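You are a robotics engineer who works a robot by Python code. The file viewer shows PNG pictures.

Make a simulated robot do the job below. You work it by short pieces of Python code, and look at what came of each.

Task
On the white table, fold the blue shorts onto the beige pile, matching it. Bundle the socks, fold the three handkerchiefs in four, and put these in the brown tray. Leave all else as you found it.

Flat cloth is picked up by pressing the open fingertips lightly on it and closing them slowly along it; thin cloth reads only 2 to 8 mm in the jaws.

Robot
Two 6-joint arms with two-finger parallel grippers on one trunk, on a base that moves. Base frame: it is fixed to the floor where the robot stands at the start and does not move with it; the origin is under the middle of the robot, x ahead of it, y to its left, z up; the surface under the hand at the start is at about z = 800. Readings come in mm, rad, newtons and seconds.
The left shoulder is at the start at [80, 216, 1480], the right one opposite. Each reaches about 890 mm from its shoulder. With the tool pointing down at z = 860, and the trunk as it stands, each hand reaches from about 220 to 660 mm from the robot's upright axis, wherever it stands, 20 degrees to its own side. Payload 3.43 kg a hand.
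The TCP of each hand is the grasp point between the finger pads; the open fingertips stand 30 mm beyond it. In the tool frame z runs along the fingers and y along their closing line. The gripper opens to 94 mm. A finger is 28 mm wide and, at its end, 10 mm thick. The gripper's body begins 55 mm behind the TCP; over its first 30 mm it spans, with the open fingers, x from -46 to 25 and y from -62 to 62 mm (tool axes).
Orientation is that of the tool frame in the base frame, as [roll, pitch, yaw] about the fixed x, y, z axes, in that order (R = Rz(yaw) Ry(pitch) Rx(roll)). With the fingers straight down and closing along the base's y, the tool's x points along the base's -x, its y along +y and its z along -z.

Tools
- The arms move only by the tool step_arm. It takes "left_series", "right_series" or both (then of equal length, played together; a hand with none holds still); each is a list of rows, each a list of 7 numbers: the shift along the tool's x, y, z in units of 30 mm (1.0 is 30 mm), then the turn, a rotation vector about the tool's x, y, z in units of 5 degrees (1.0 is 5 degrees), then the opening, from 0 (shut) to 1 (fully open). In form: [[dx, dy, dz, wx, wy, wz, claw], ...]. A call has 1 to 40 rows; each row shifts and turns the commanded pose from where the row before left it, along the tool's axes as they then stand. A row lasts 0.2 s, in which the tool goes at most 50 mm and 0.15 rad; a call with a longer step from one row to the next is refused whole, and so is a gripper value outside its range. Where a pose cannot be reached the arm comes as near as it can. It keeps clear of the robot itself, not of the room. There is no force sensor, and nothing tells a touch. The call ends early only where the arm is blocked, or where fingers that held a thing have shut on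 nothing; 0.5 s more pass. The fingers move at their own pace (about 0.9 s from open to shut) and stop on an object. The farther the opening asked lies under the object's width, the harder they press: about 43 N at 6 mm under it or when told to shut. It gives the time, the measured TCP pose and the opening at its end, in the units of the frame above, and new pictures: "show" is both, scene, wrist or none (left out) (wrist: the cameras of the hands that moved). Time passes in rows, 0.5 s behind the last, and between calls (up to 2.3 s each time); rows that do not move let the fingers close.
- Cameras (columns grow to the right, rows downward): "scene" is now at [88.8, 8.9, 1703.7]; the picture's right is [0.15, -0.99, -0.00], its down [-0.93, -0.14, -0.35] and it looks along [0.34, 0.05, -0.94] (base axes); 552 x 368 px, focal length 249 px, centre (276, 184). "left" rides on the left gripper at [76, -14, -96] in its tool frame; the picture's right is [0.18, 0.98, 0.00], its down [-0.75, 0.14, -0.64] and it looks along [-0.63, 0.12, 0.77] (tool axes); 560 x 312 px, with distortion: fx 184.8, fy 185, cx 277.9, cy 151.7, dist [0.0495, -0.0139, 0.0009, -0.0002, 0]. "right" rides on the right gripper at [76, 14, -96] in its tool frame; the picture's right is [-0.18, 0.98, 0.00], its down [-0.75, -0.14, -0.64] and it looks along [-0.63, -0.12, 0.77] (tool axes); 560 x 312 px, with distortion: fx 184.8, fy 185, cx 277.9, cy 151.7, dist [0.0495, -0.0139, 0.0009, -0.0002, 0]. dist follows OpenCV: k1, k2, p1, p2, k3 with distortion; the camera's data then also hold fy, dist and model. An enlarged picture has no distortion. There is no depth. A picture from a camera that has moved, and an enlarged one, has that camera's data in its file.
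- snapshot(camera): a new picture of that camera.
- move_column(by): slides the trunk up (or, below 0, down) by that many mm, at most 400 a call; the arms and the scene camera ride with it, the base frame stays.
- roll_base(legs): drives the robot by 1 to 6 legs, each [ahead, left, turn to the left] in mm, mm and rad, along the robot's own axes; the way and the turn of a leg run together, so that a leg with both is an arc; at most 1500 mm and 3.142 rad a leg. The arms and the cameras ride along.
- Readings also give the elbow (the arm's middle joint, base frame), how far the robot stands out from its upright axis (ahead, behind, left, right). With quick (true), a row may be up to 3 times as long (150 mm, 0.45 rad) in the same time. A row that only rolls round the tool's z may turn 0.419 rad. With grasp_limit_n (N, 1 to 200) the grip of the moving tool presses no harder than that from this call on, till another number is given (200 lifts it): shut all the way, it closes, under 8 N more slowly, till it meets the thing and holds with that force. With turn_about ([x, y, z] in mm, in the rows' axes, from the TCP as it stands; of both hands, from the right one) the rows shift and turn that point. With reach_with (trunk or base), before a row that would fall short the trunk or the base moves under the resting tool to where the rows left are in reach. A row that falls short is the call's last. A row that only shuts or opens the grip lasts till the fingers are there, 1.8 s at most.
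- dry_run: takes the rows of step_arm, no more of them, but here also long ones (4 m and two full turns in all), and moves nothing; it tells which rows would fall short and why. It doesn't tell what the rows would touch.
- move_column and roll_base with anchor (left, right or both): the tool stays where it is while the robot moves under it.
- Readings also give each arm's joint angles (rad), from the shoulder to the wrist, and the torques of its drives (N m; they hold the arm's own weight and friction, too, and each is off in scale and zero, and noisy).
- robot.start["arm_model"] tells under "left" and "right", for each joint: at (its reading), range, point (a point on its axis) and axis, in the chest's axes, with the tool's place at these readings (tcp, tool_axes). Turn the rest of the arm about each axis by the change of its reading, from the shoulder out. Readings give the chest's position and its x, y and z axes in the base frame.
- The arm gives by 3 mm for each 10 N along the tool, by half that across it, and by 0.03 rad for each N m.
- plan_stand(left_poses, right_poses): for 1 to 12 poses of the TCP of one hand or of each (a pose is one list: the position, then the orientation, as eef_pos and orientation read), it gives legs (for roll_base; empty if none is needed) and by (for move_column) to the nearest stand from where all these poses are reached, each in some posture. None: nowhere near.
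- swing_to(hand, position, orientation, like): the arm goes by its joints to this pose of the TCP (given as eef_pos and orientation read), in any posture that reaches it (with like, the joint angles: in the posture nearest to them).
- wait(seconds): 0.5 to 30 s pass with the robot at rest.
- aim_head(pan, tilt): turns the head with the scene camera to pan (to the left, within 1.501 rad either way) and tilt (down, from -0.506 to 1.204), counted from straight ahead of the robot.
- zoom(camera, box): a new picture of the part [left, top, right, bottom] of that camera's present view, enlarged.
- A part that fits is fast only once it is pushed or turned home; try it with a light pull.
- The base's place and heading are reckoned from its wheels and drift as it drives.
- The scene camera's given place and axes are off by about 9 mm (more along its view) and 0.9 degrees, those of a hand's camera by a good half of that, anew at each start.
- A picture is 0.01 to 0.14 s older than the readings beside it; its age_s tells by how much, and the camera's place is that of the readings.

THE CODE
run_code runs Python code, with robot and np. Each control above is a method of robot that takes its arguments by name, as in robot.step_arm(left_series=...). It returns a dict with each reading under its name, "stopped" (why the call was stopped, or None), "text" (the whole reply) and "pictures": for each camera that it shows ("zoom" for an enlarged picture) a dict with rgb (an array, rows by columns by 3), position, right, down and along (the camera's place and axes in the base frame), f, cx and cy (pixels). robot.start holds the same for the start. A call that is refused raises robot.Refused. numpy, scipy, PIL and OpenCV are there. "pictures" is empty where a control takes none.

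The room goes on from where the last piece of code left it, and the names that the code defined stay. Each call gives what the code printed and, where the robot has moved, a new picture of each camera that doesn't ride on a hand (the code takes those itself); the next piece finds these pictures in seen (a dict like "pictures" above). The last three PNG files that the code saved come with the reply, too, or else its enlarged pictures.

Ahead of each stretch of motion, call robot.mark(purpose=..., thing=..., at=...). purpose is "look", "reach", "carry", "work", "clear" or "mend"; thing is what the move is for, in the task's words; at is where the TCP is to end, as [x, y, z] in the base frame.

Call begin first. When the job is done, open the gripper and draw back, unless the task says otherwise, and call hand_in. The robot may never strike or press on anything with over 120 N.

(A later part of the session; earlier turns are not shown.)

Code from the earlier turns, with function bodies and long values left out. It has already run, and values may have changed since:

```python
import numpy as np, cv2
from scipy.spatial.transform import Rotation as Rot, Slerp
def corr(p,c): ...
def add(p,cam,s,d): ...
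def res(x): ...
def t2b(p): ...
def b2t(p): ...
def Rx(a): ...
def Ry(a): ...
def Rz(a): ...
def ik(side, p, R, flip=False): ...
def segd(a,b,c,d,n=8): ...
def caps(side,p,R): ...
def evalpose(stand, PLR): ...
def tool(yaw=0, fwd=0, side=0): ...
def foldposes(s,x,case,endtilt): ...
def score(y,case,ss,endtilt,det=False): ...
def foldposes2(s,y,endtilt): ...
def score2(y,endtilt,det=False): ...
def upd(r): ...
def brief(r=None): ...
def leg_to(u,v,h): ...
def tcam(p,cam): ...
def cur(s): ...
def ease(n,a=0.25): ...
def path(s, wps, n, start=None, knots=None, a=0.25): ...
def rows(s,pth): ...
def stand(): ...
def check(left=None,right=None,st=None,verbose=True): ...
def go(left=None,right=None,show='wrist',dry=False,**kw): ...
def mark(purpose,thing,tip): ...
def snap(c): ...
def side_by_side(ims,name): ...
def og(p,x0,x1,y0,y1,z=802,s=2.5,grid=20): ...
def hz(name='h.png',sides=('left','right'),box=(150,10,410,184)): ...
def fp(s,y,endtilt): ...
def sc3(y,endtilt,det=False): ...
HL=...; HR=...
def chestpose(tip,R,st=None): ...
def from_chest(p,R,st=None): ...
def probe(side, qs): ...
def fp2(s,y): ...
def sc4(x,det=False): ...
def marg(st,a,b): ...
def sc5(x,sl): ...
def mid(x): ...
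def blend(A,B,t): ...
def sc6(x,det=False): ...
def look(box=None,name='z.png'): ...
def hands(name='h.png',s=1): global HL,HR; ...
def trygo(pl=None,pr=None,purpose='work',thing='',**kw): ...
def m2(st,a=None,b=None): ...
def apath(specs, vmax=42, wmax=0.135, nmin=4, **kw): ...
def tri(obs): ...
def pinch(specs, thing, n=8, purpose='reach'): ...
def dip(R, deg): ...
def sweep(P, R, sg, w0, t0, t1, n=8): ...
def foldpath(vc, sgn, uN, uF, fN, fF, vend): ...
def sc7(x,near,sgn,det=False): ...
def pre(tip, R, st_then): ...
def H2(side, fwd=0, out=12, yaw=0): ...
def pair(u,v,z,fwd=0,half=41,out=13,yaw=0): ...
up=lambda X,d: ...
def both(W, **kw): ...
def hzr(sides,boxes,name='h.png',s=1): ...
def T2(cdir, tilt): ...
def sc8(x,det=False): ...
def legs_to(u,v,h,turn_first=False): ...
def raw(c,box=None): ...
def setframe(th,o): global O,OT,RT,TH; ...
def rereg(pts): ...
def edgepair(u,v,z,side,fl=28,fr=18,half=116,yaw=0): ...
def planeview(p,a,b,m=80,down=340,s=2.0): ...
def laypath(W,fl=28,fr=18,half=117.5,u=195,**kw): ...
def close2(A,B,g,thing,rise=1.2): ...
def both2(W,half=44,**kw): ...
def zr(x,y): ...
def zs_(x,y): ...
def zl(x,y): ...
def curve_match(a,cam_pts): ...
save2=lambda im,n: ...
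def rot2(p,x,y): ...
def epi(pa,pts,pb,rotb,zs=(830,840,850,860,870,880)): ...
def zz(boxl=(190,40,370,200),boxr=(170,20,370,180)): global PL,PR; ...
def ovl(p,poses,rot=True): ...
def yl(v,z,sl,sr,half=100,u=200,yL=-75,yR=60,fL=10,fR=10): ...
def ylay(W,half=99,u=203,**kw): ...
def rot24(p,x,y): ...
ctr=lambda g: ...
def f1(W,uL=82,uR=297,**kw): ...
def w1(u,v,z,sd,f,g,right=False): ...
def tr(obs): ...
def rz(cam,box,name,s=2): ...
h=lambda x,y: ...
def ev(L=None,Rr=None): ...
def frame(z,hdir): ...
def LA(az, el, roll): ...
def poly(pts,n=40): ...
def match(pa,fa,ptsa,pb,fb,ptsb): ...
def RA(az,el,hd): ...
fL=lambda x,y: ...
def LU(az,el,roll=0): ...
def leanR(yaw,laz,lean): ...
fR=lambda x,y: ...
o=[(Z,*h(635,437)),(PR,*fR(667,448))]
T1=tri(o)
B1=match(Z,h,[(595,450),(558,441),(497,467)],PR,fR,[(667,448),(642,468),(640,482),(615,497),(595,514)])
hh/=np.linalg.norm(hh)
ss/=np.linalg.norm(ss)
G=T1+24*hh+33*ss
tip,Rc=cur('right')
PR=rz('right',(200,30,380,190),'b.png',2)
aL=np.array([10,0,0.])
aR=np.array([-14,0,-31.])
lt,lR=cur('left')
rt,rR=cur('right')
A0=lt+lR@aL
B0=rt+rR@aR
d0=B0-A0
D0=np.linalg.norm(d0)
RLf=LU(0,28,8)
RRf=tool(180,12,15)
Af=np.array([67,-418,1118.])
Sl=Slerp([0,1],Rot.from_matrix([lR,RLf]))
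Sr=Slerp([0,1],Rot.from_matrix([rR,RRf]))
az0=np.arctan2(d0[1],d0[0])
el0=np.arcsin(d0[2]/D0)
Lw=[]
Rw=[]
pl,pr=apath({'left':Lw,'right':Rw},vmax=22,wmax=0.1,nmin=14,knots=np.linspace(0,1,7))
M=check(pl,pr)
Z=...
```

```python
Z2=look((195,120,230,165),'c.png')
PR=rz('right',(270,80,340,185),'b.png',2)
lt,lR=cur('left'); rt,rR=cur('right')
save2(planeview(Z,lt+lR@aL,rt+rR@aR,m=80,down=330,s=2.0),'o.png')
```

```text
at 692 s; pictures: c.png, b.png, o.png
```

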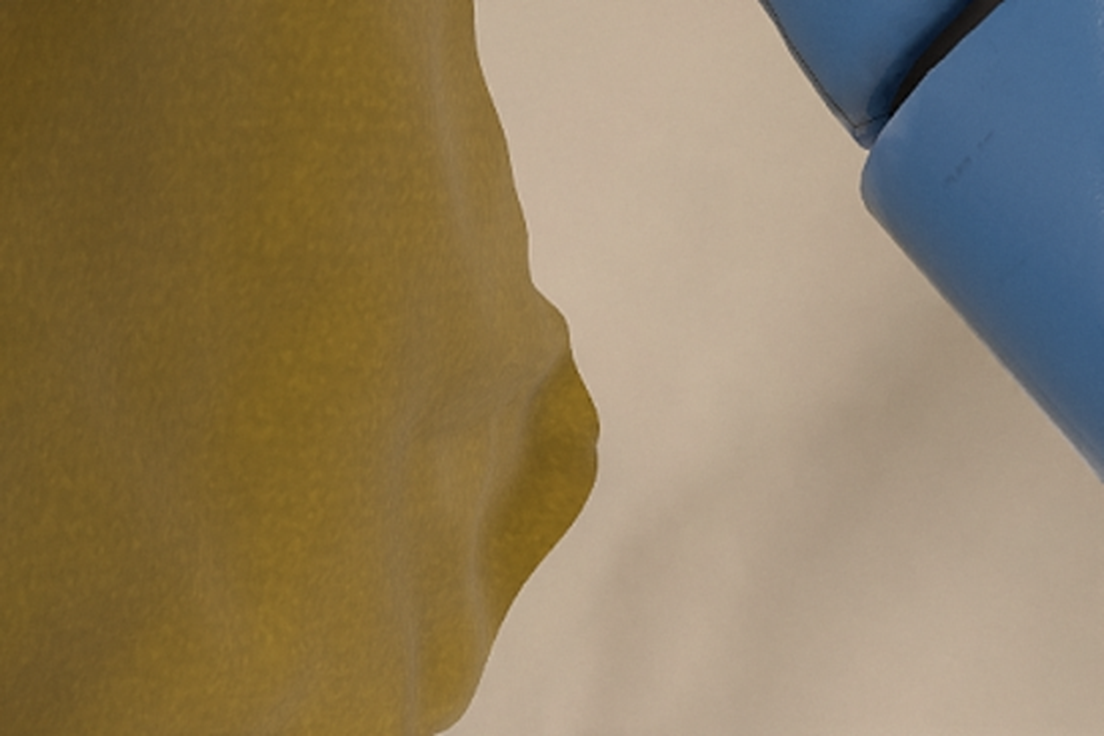

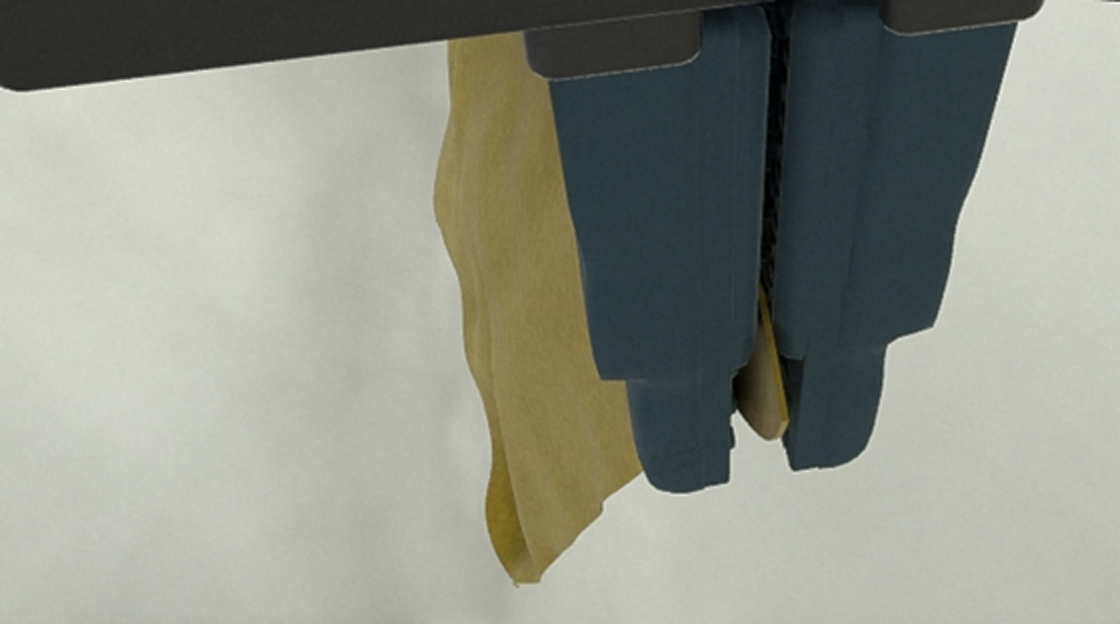

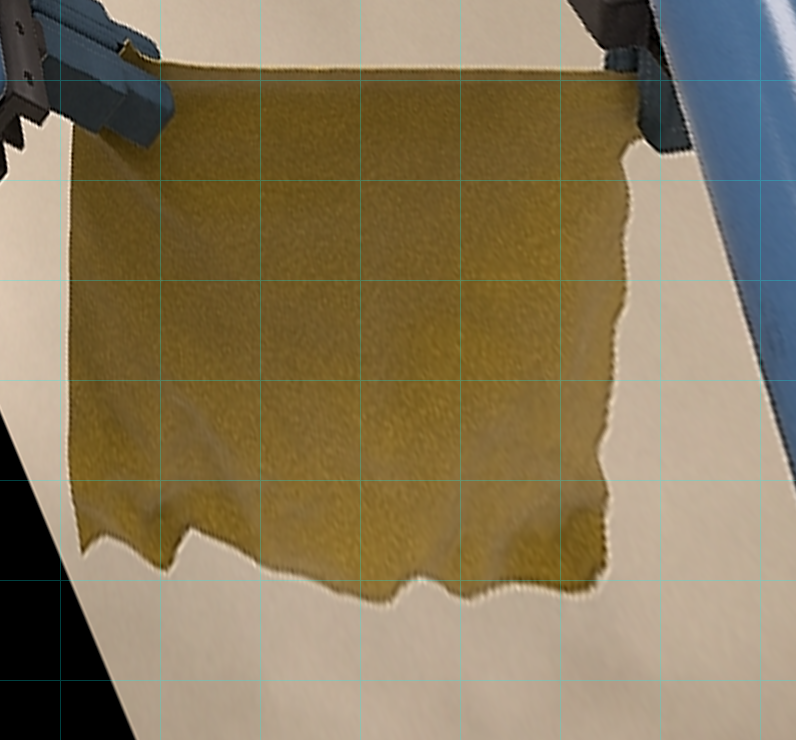

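```python
def hemposes(v,z,el,roll,fw,sd,uA=95,D=233,dvR=0,dzR=0,gl=0,gr=0):
    Rl=LU(0,el,roll); Rr=tool(180,fw,sd)
    return (np.array([uA,v,z],float)-Rl@aL,Rl,gl),(np.array([uA+D,v+dvR,z+dzR],float)-Rr@aR,Rr,gr)
def hempath(W,**kw):
    P=[hemposes(*w) for w in W]; return apath({'left':[p[0] for p in P],'right':[p[1] for p in P]},**kw)
def lowest(tip,R,w=7):
    pts=[(x,y,z) for x in (-46,25) for y in (-62,62) for z in (-85,-115)]+[(x,y,z) for x in (-72,) for y in (-20,20) for z in (-112,-155)]+[(x,s*(w/2+t),0) for x in (-14,14) for s in (-1,1) for t in (0,8)]
    Q=np.array(tip)+np.array(pts)@R.T; return Q[:12,2].min().round(1),Q[12:,2].min().round(1)
W12=[(-470,1117,27,10,14,13,78,233),(-570,1113,26,12,18,10,92,233),(-630,1098,26,14,20,8),(-622,1076,26,12,20,8),(-566,1030,27,8,20,8),(-500,972,29,4,20,9),(-456,936,30,4,20,10)]
pl,pr=hempath(W12,vmax=24,wmax=0.1,a=0.15); print(len(pl)); M=check(pl,pr)
print(robot.dry_run(left_series=rows('left',pl)[0],right_series=rows('right',pr)[0])['text'][:300])
for w in [(-500,920,32,14,18,18),(-560,885,35,26,16,26),(-600,848,38,36,14,32),(-618,830,40,40,12,35)]:
    a,b=hemposes(*w); print(w,ev(a,b),a[0].round(),b[0].round(),lowest(*a[:2]),lowest(*b[:2]))
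```

```text
28
clear 114 | L reach 241 joint -0.02 elbow 181 | R reach 24 joint 0.02 elbow 240 [11 27 10  0 27 12 15]
left hand would fall short: row 10, 11 (row 10: joint 3 at its end (1 is at the shoulder); short by 20.0 mm and 0.0 rad; another posture of the arm reaches the last pose; with reach_with the robot looks for a place from which the rows are in reach)
(-500, 920, 32, 14, 18, 18) (182, {'left': ([0.15, -0.35, 0.0, 1.99, 0.79, -0.95, 1.9], 250, np.float64(0.58), 192), 'right': ([-0.36, 0.56, 0.0, 1.1, -0.09, -1.23, -2.11], 65, np.float64(0.61), 258)}) [  90. -498.  912.] [ 351. -492.  896.] (np.float64(906.2), np.float64(897.9)) (np.float64(940.3), np.float64(888.4))
(-560, 885, 35, 26, 16, 26) (177, {'left': ([-0.09, -0.43, 0.0, 1.96, 0.63, -0.75, 1.88], 243, np.float64(0.6), 200), 'right': ([-0.25, 0.35, 0.0, 1.29, 0.08, -1.12, -2.24], 96, np.float64(0.72), 218)}) [  90. -556.  878.] [ 350. -549.  862.] (np.float64(870.3), np.float64(863.2)) (np.float64(896.5), np.float64(853.2))
(-600, 848, 38, 36, 14, 32) (173, {'left': ([-0.29, -0.44, 0.0, 1.89, 0.44, -0.61, 1.94], 224, np.float64(0.68), 201), 'right': ([-0.15, 0.25, 0.0, 1.3, 0.25, -0.99, -2.4], 97, np.float64(0.6), 203)}) [  90. -594.  842.] [ 349. -586.  825.] (np.float64(835.9), np.float64(827.4)) (np.float64(853.0), np.float64(816.4))
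(-618, 830, 40, 40, 12, 35) (173, {'left': ([-0.38, -0.43, 0.0, 1.85, 0.32, -0.58, 2.03], 213, np.float64(0.59), 200), 'right': ([-0.09, 0.22, 0.0, 1.26, 0.38, -0.95, -2.52], 91, np.float64(0.48), 200)}) [  90. -612.  824.] [ 348. -602.  808.] (np.float64(821.2), np.float64(810.3)) (np.float64(832.3), np.float64(798.6))
at 692 s; pictures: scene
```

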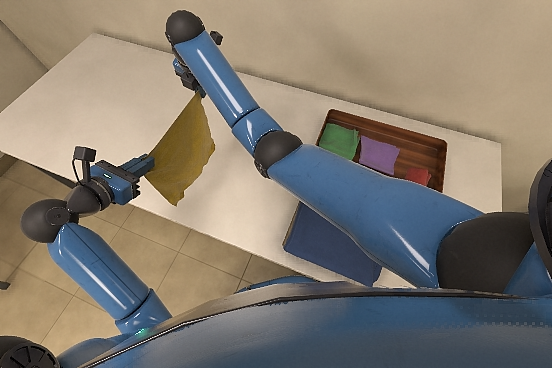

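```python
W12=[(-470,1116,29,10,14,13,88,233),(-570,1110,31,12,19,10,110,233),(-638,1095,32,14,21,8,112),(-632,1074,32,12,21,8,111),(-576,1028,31,8,21,8,108),(-510,972,30,4,22,10,106),(-466,936,30,4,23,12,105)]
pl,pr=hempath(W12,vmax=24,wmax=0.1,a=0.15); print(len(pl)); M=check(pl,pr)
t=robot.dry_run(left_series=rows('left',pl)[0],right_series=rows('right',pr)[0])['text']; print(t[:300])
if 'every row' in t and M[:,[2,5]].min()>0.015 and M[:,4].min()>15:
    ok=trygo(pl,pr,'work','yellow handkerchief')
    hands('h.png',1.5)
    Z=look((150,100,300,230),'z.png')
```

```text
30
clear 106 | L reach 242 joint -0.01 elbow 181 | R reach 34 joint 0.06 elbow 239 [13 29 12  1 29 13 16]
left hand would fall short: row 12 (row 12: joint 3 at its end (1 is at the shoulder); short by 12.0 mm and 0.0 rad; another posture of the arm reaches the last pose; with reach_with the robot looks for a place from which the rows are in reach)
at 692 s; pictures: scene
```

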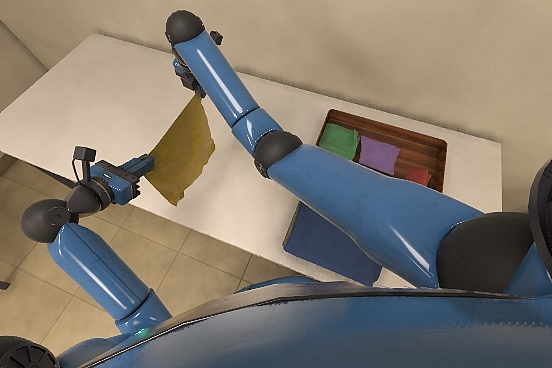

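```python
W12=[(-470,1115,26,10,14,13,88,233),(-570,1108,22,13,19,10,112,233),(-636,1094,21,15,21,8,114),(-632,1074,21,13,21,8,112),(-576,1028,24,8,21,8,108),(-510,972,27,4,22,10,106),(-466,936,30,4,23,12,105)]
pl,pr=hempath(W12,vmax=24,wmax=0.1,a=0.15); print(len(pl)); M=check(pl,pr)
t=robot.dry_run(left_series=rows('left',pl)[0],right_series=rows('right',pr)[0])['text']; print(t[:300])
if 'every row' in t and M[:,[2,5]].min()>0.015 and M[:,4].min()>15:
    ok=trygo(pl,pr,'work','yellow handkerchief')
    hands('h.png',1.5)
    Z=look((150,100,300,230),'z.png')
```

```text
30
clear 107 | L reach 242 joint 0.06 elbow 181 | R reach 34 joint 0.06 elbow 239 [13 29 11  1 29 14 16]
every row is in reach
clear 107 | L reach 242 joint 0.06 elbow 181 | R reach 34 joint 0.06 elbow 239 [13 29 11  1 29 14 16]
t 698.5 stopped None base [152.3, -891.8, 0.796] chest [149.5, -892.3, 1405.1]
left tip [ 102.1 -465.7  928. ] zax [ 0.87  0.   -0.49] w 5.3 q [0.216, -0.279, 0.0, 1.958, 0.852, -1.004, 2.035] tq [0.71, 2.09, 1.48, 6.55, 0.21, 0.14, 0.1] ('cmd err', array([ 2. , -0.6,  0.4]))
right tip [ 362.7 -461.4  915.2] zax [ 0.39  0.19 -0.9 ] w 6.3 q [-0.426, 0.726, 0.0, 0.864, -0.26, -1.218, -2.03] tq [2.34, 21.83, -0.36, 7.48, -1.08, 0.94, -0.18] ('cmd err', array([-0.4, -0.1,  1.7]))
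at 701 s; pictures: scene, h.png, z.png
```

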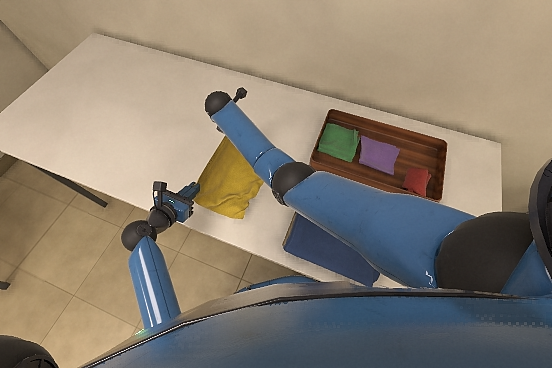

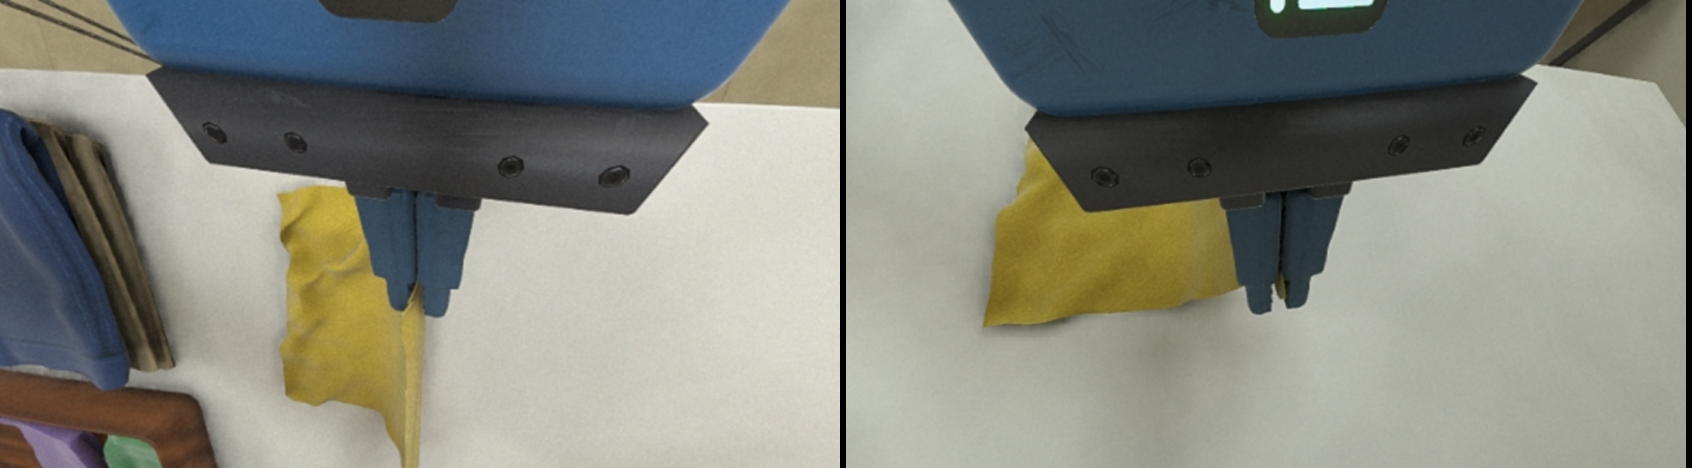

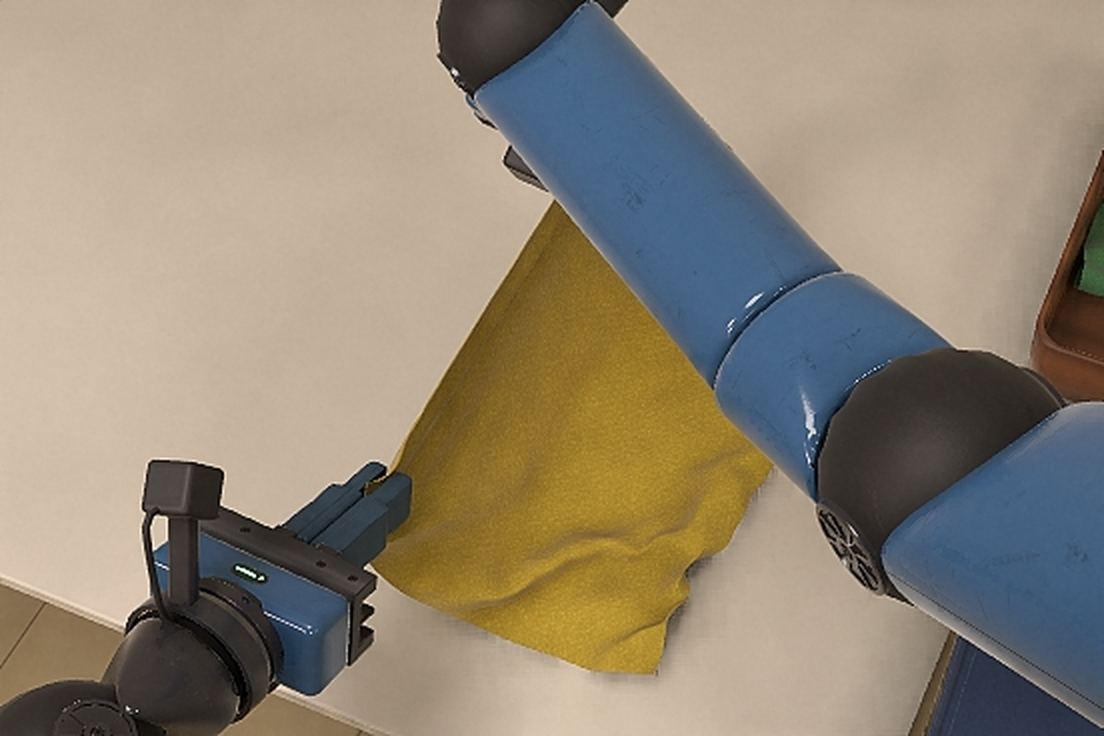

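```python
PL=rz('left',(290,25,400,205),'a.png',2); PR=rz('right',(300,70,480,230),'b.png',2)
save2(np.hstack([og(Z,40,380,-680,-420,z=803,s=2.4),og(HL,40,380,-680,-420,z=803,s=2.4),og(HR,40,380,-680,-420,z=803,s=2.4)]),'o.png')
```

```text
at 704 s; pictures: a.png, b.png, o.png
```

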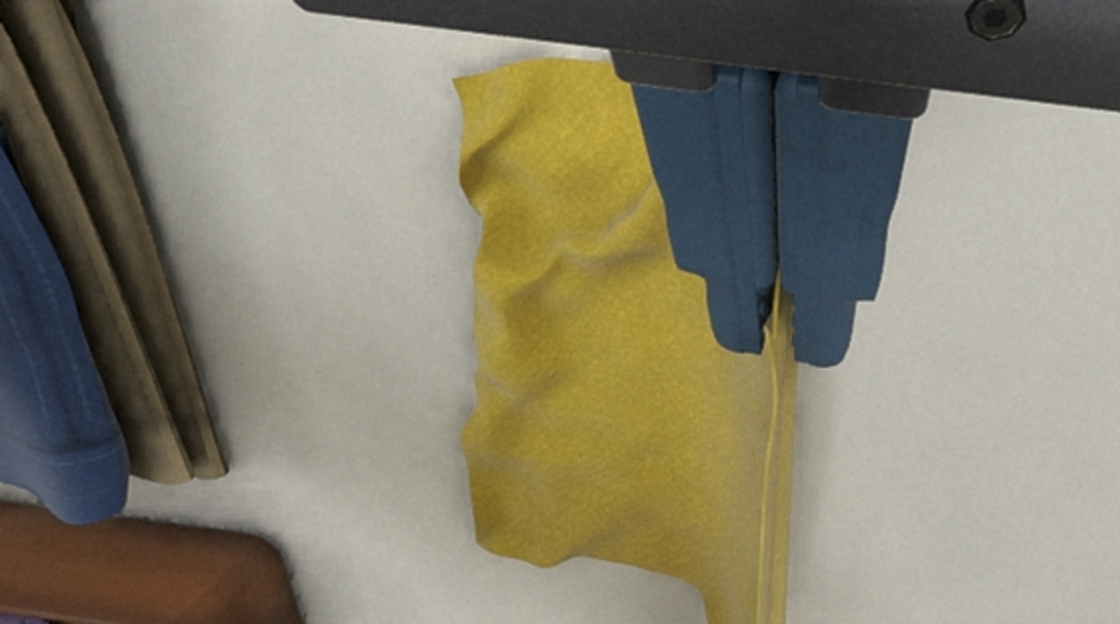

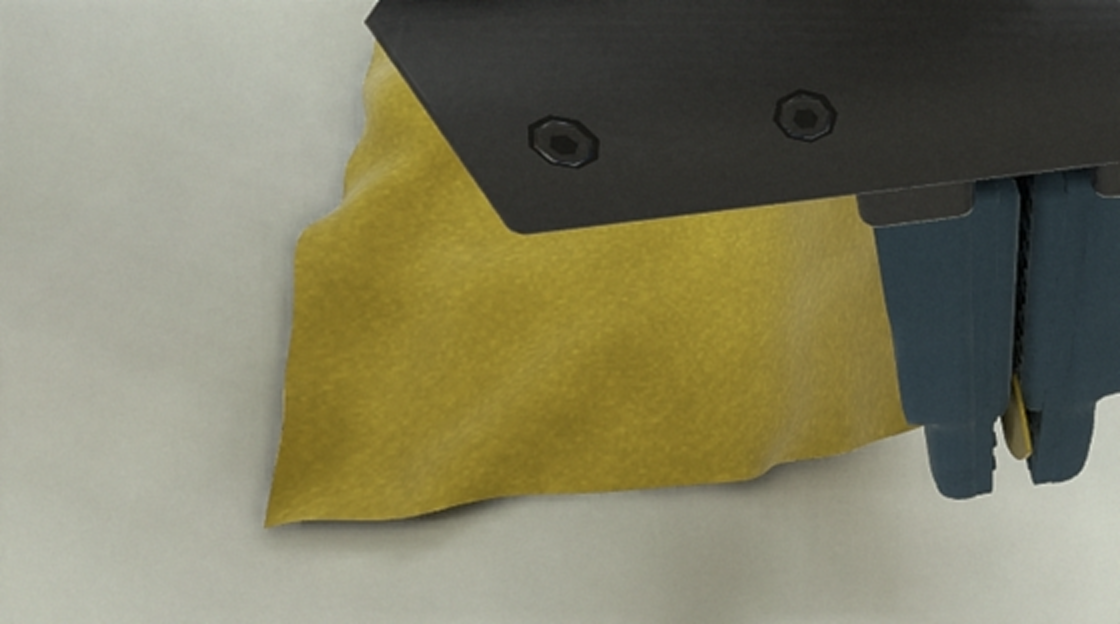

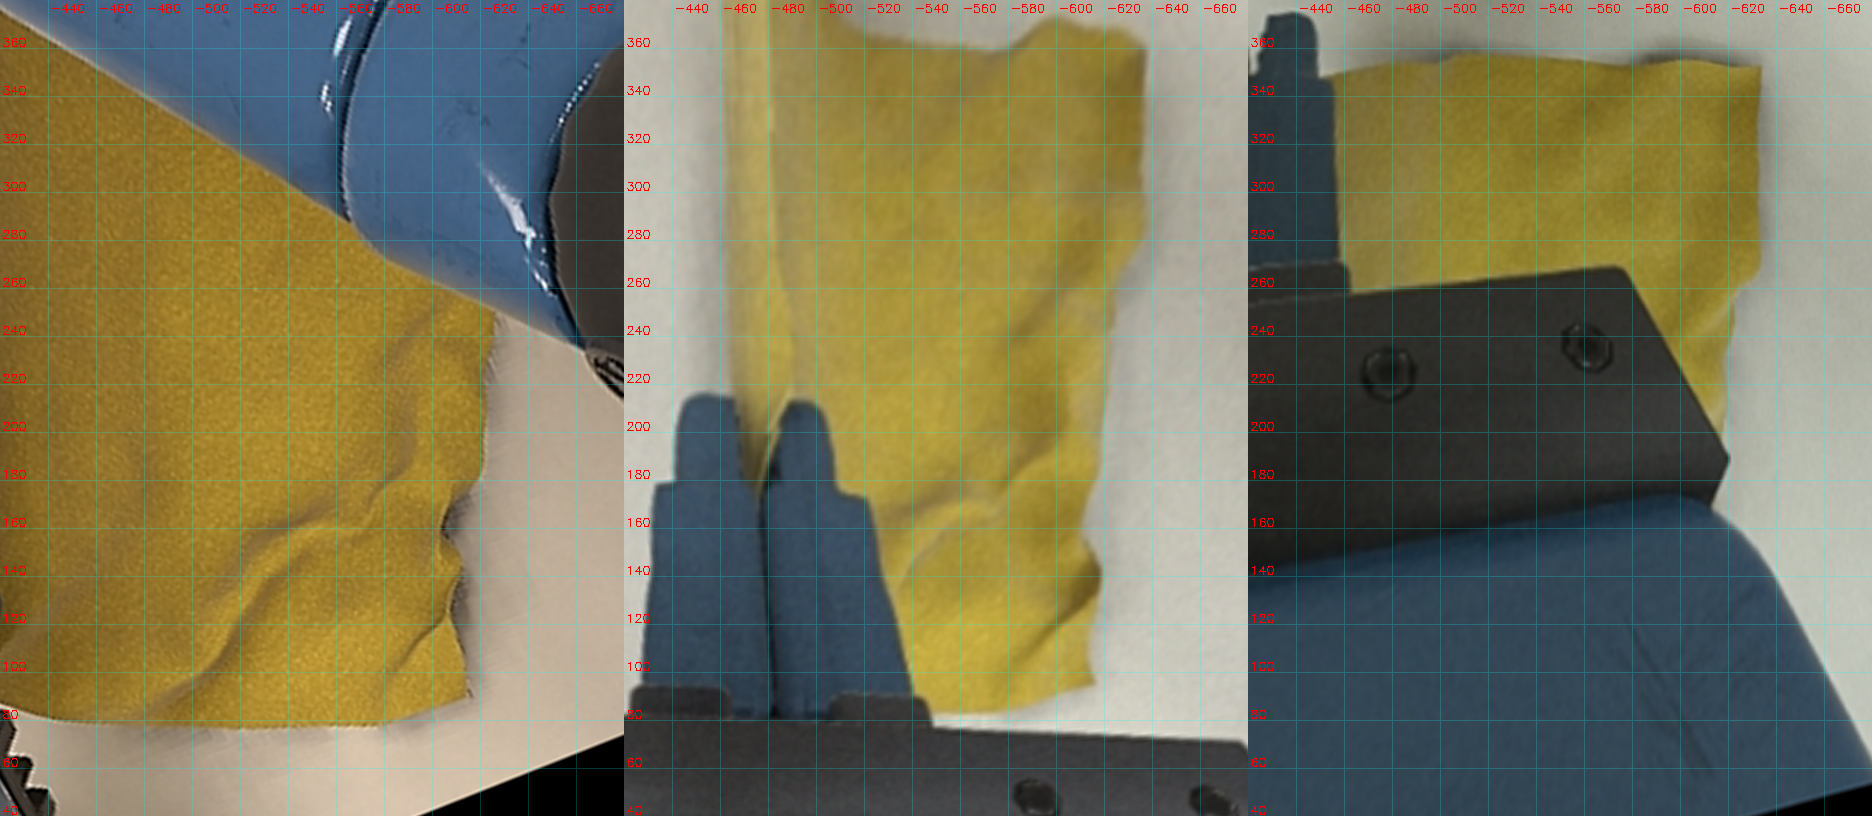

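```python
W3=[(-503,922,32,14,20,18,104,232,-4,0),(-555,890,35,26,17,26,103,232,-11,3),(-590,855,38,35,14,32,102,232,-16,6),(-603,829,40,40,12,35,102,232,-19,10)]
pl,pr=hempath(W3,vmax=18,wmax=0.1,a=0.25); print(len(pl),lowest(*pl[-1][:2]),lowest(*pr[-1][:2]),pl[-1][0].round(),pr[-1][0].round())
ok=trygo(pl,pr,'work','yellow handkerchief')
hands('h.png',1.5)
Z=look((170,115,290,225),'z.png')
save2(np.hstack([og(Z,40,390,-680,-440,z=803,s=2.4),og(HL,40,390,-680,-440,z=803,s=2.4),og(HR,40,390,-680,-440,z=803,s=2.4)]),'o.png')
```

```text
14 (np.float64(820.2), np.float64(809.3)) (np.float64(841.3), np.float64(807.6)) [  97. -597.  823.] [ 354. -606.  817.]
clear 175 | L reach 208 joint 0.58 elbow 187 | R reach 38 joint 0.48 elbow 200 [ 0 13  4  0  0 13 13]
t 710.8 stopped None base [152.3, -891.7, 0.796] chest [149.5, -892.6, 1405.1]
left tip [  99.3 -597.3  824.8] zax [ 0.77  0.   -0.64] w 5.4 q [-0.323, -0.398, 0.0, 1.826, 0.387, -0.606, 1.934] tq [1.05, -0.59, 1.52, 6.09, -0.08, 0.22, 0.05] ('cmd err', array([ 2.1, -0.7,  1.6]))
right tip [ 354.1 -606.6  817.1] zax [ 0.21  0.56 -0.8 ] w 6.3 q [-0.072, 0.222, 0.0, 1.295, 0.375, -0.981, -2.525] tq [1.64, 14.5, -0.43, 7.98, -0.13, 1.28, -0.17] ('cmd err', array([-0.1, -0.3,  0.6]))
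at 713 s; pictures: scene, h.png, z.png, o.png
```

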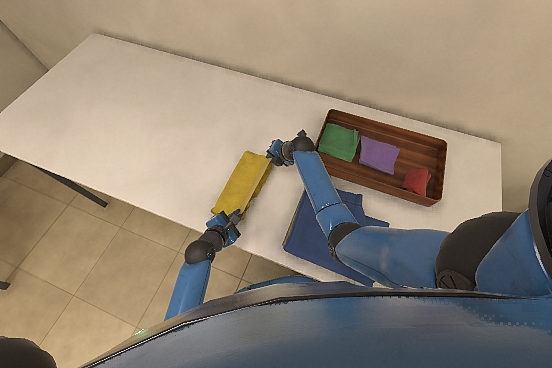

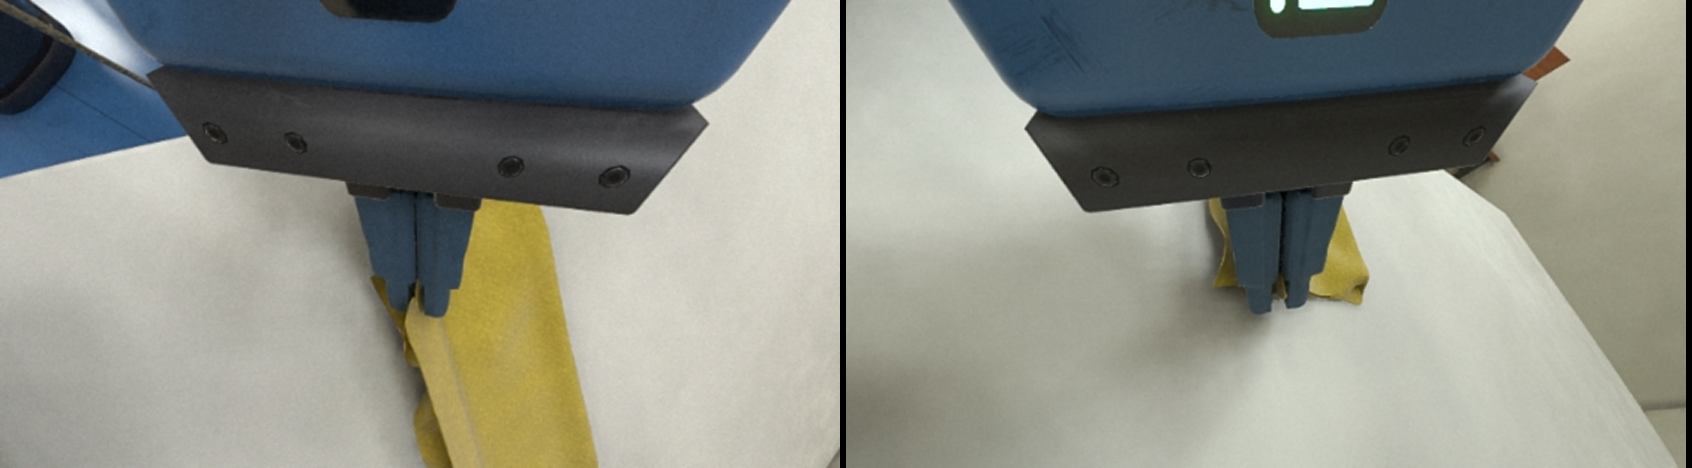

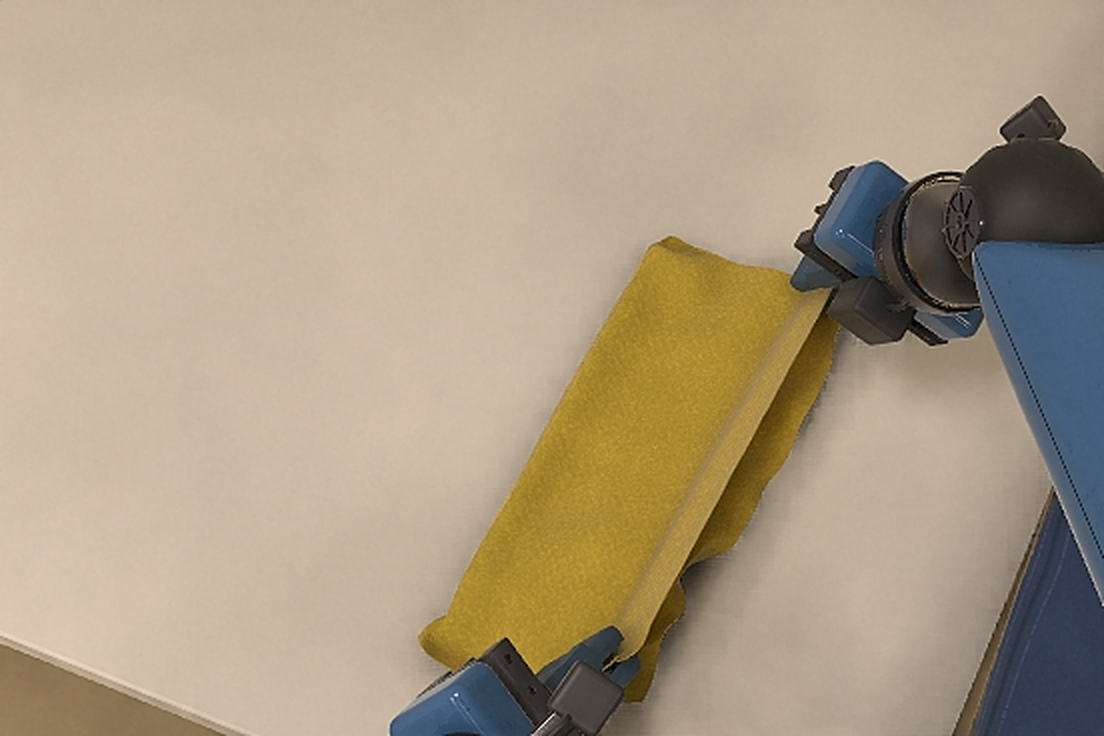

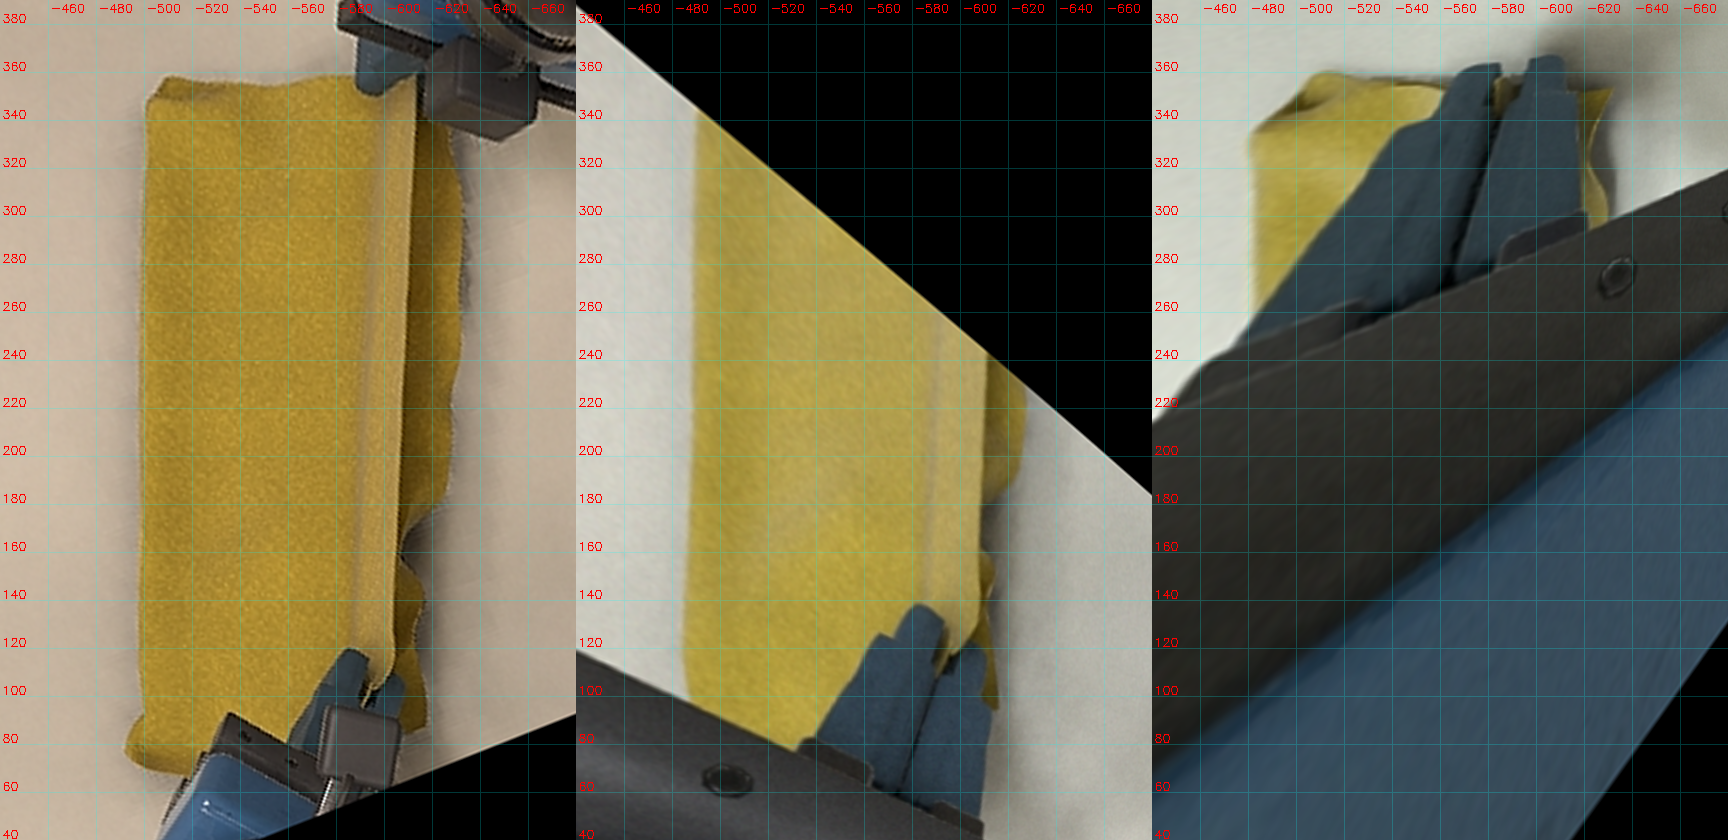

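```python
lt,lR=cur('left'); rt,rR=cur('right')
Rl2=LU(0,40,46); Rr2=tool(180,11,41)
L=[(lt+[0,-1,2],LU(0,40,43),16),(lt+[-1,-2,3],Rl2,28),(lt+[-1,-2,3],Rl2,28),(lt+[-22,-14,12],Rl2,30),(lt+[-42,-22,38],Rl2,34)]
Rr_=[(rt+[-1,0,2],tool(180,12,38),16),(rt+[-1,-1,4],Rr2,28),(rt+[-1,-1,4],Rr2,28),(rt+[2,-25,16],Rr2,30),(rt+[2,-44,46],tool(176,10,36),34)]
pl,pr=apath({'left':L,'right':Rr_},vmax=16,nmin=12,a=0.1,knots=[0,.15,.33,.48,.76,1])
print(len(pl),[lowest(*p) for p in pl[::2]],[lowest(*p) for p in pr[::2]])
ok=trygo(pl,pr,'clear','yellow handkerchief')
hands('h.png',1.5)
Z=look((170,115,290,225),'z.png')
save2(np.hstack([og(Z,40,390,-680,-440,z=804,s=2.4),og(HL,40,390,-680,-440,z=804,s=2.4),og(HR,40,390,-680,-440,z=804,s=2.4)]),'o.png')
```

```text
12 [(np.float64(820.8), np.float64(810.5)), (np.float64(822.0), np.float64(808.1)), (np.float64(822.1), np.float64(806.6)), (np.float64(824.0), np.float64(808.2)), (np.float64(831.9), np.float64(815.7)), (np.float64(850.9), np.float64(833.9))] [(np.float64(840.4), np.float64(808.7)), (np.float64(837.7), np.float64(805.7)), (np.float64(836.2), np.float64(804.1)), (np.float64(838.7), np.float64(806.3)), (np.float64(849.9), np.float64(816.5)), (np.float64(879.8), np.float64(839.1))]
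clear 185 | L reach 209 joint 0.53 elbow 197 | R reach 96 joint 0.35 elbow 193 [ 0  0 11  0  4  7 10]
t 719.2 stopped None base [152.3, -891.8, 0.796] chest [149.6, -892.4, 1405.0]
left tip [  55.5 -619.8  861.6] zax [ 0.77  0.   -0.64] w 33.3 q [-0.386, -0.55, 0.0, 2.035, 0.281, -0.648, 1.967] tq [0.63, -0.21, 0.86, 6.75, 0.3, 0.97, 0.03] ('cmd err', array([ 0.4, -1.2,  0.5]))
right tip [ 357.7 -650.6  863.9] zax [ 0.18  0.58 -0.8 ] w 33.3 q [0.037, 0.155, 0.0, 1.529, 0.433, -1.196, -2.505] tq [0.22, 11.72, -0.25, 7.24, 0.54, 0.5, -0.21] ('cmd err', array([ 1.5, -0.3,  1.5]))
at 719 s; pictures: scene, h.png, z.png, o.png
```

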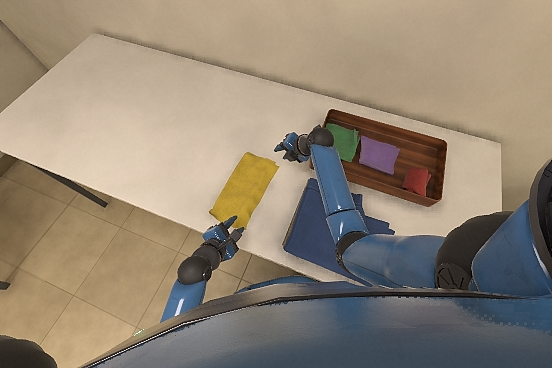

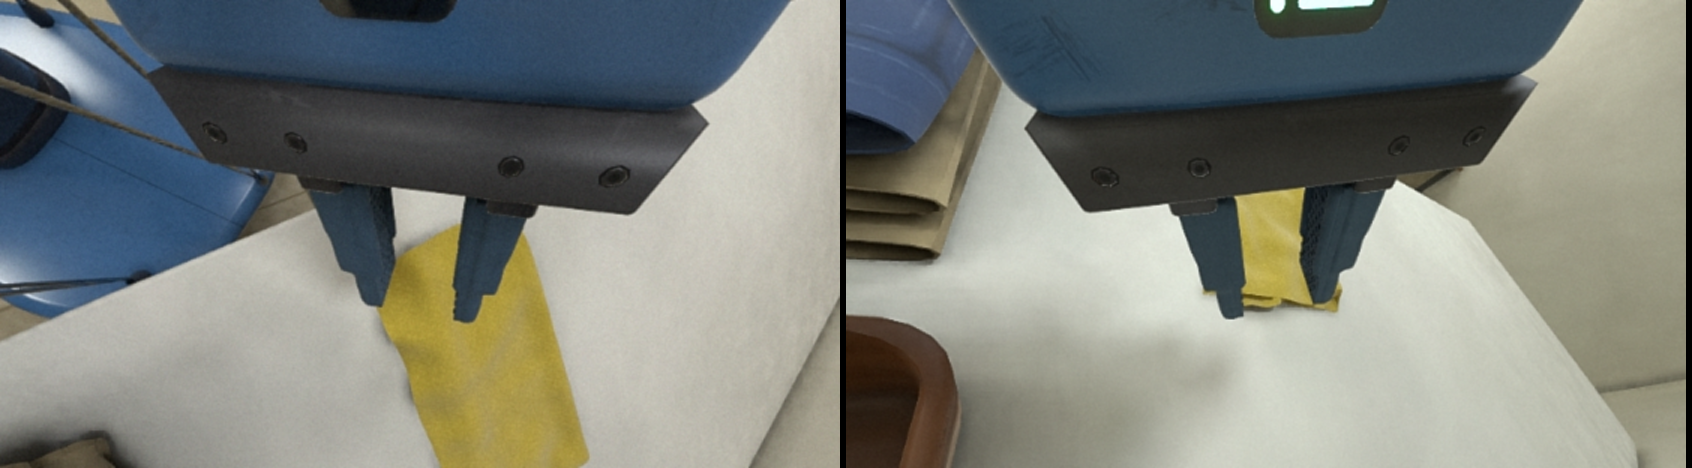

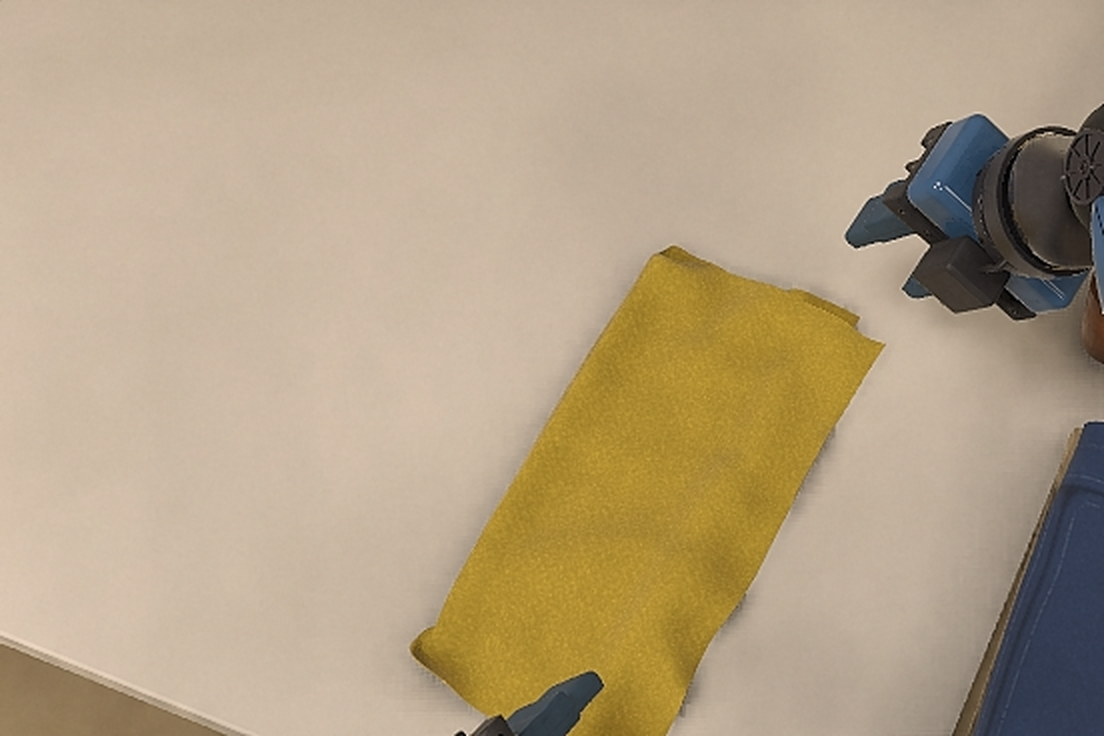

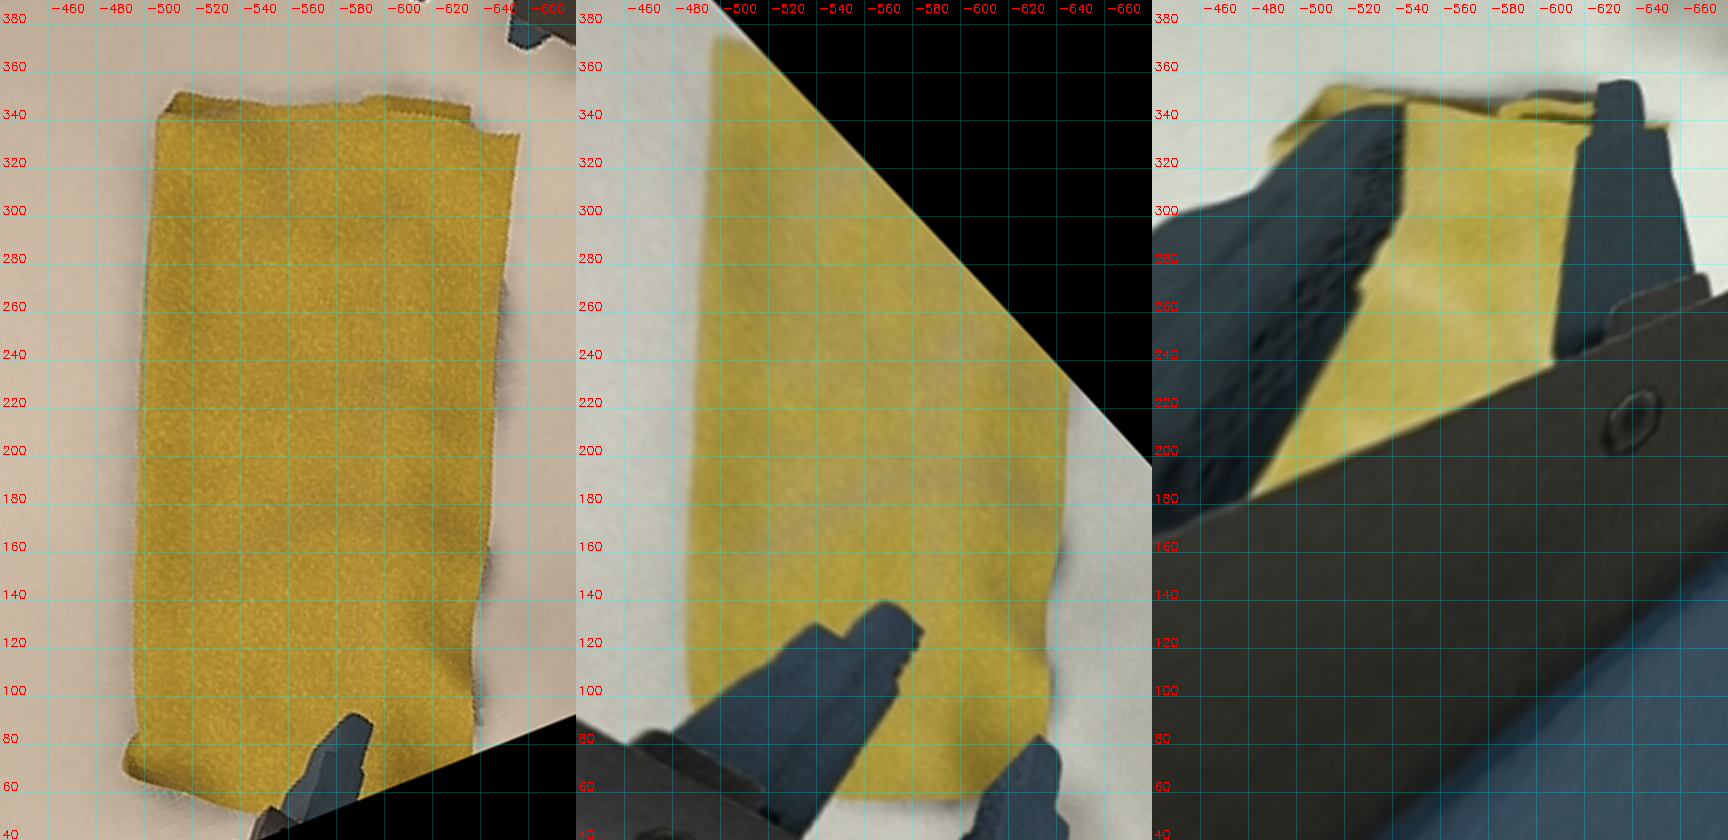

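```python
Z=look((200,185,260,245),'z.png')
PL=rz('left',(195,90,335,180),'a.png',2)
save2(np.hstack([og(Z,10,200,-680,-460,z=804,s=3.6),og(PL,10,200,-680,-460,z=804,s=3.6)]),'o.png')
```

```text
at 719 s; pictures: z.png, a.png, o.png
```

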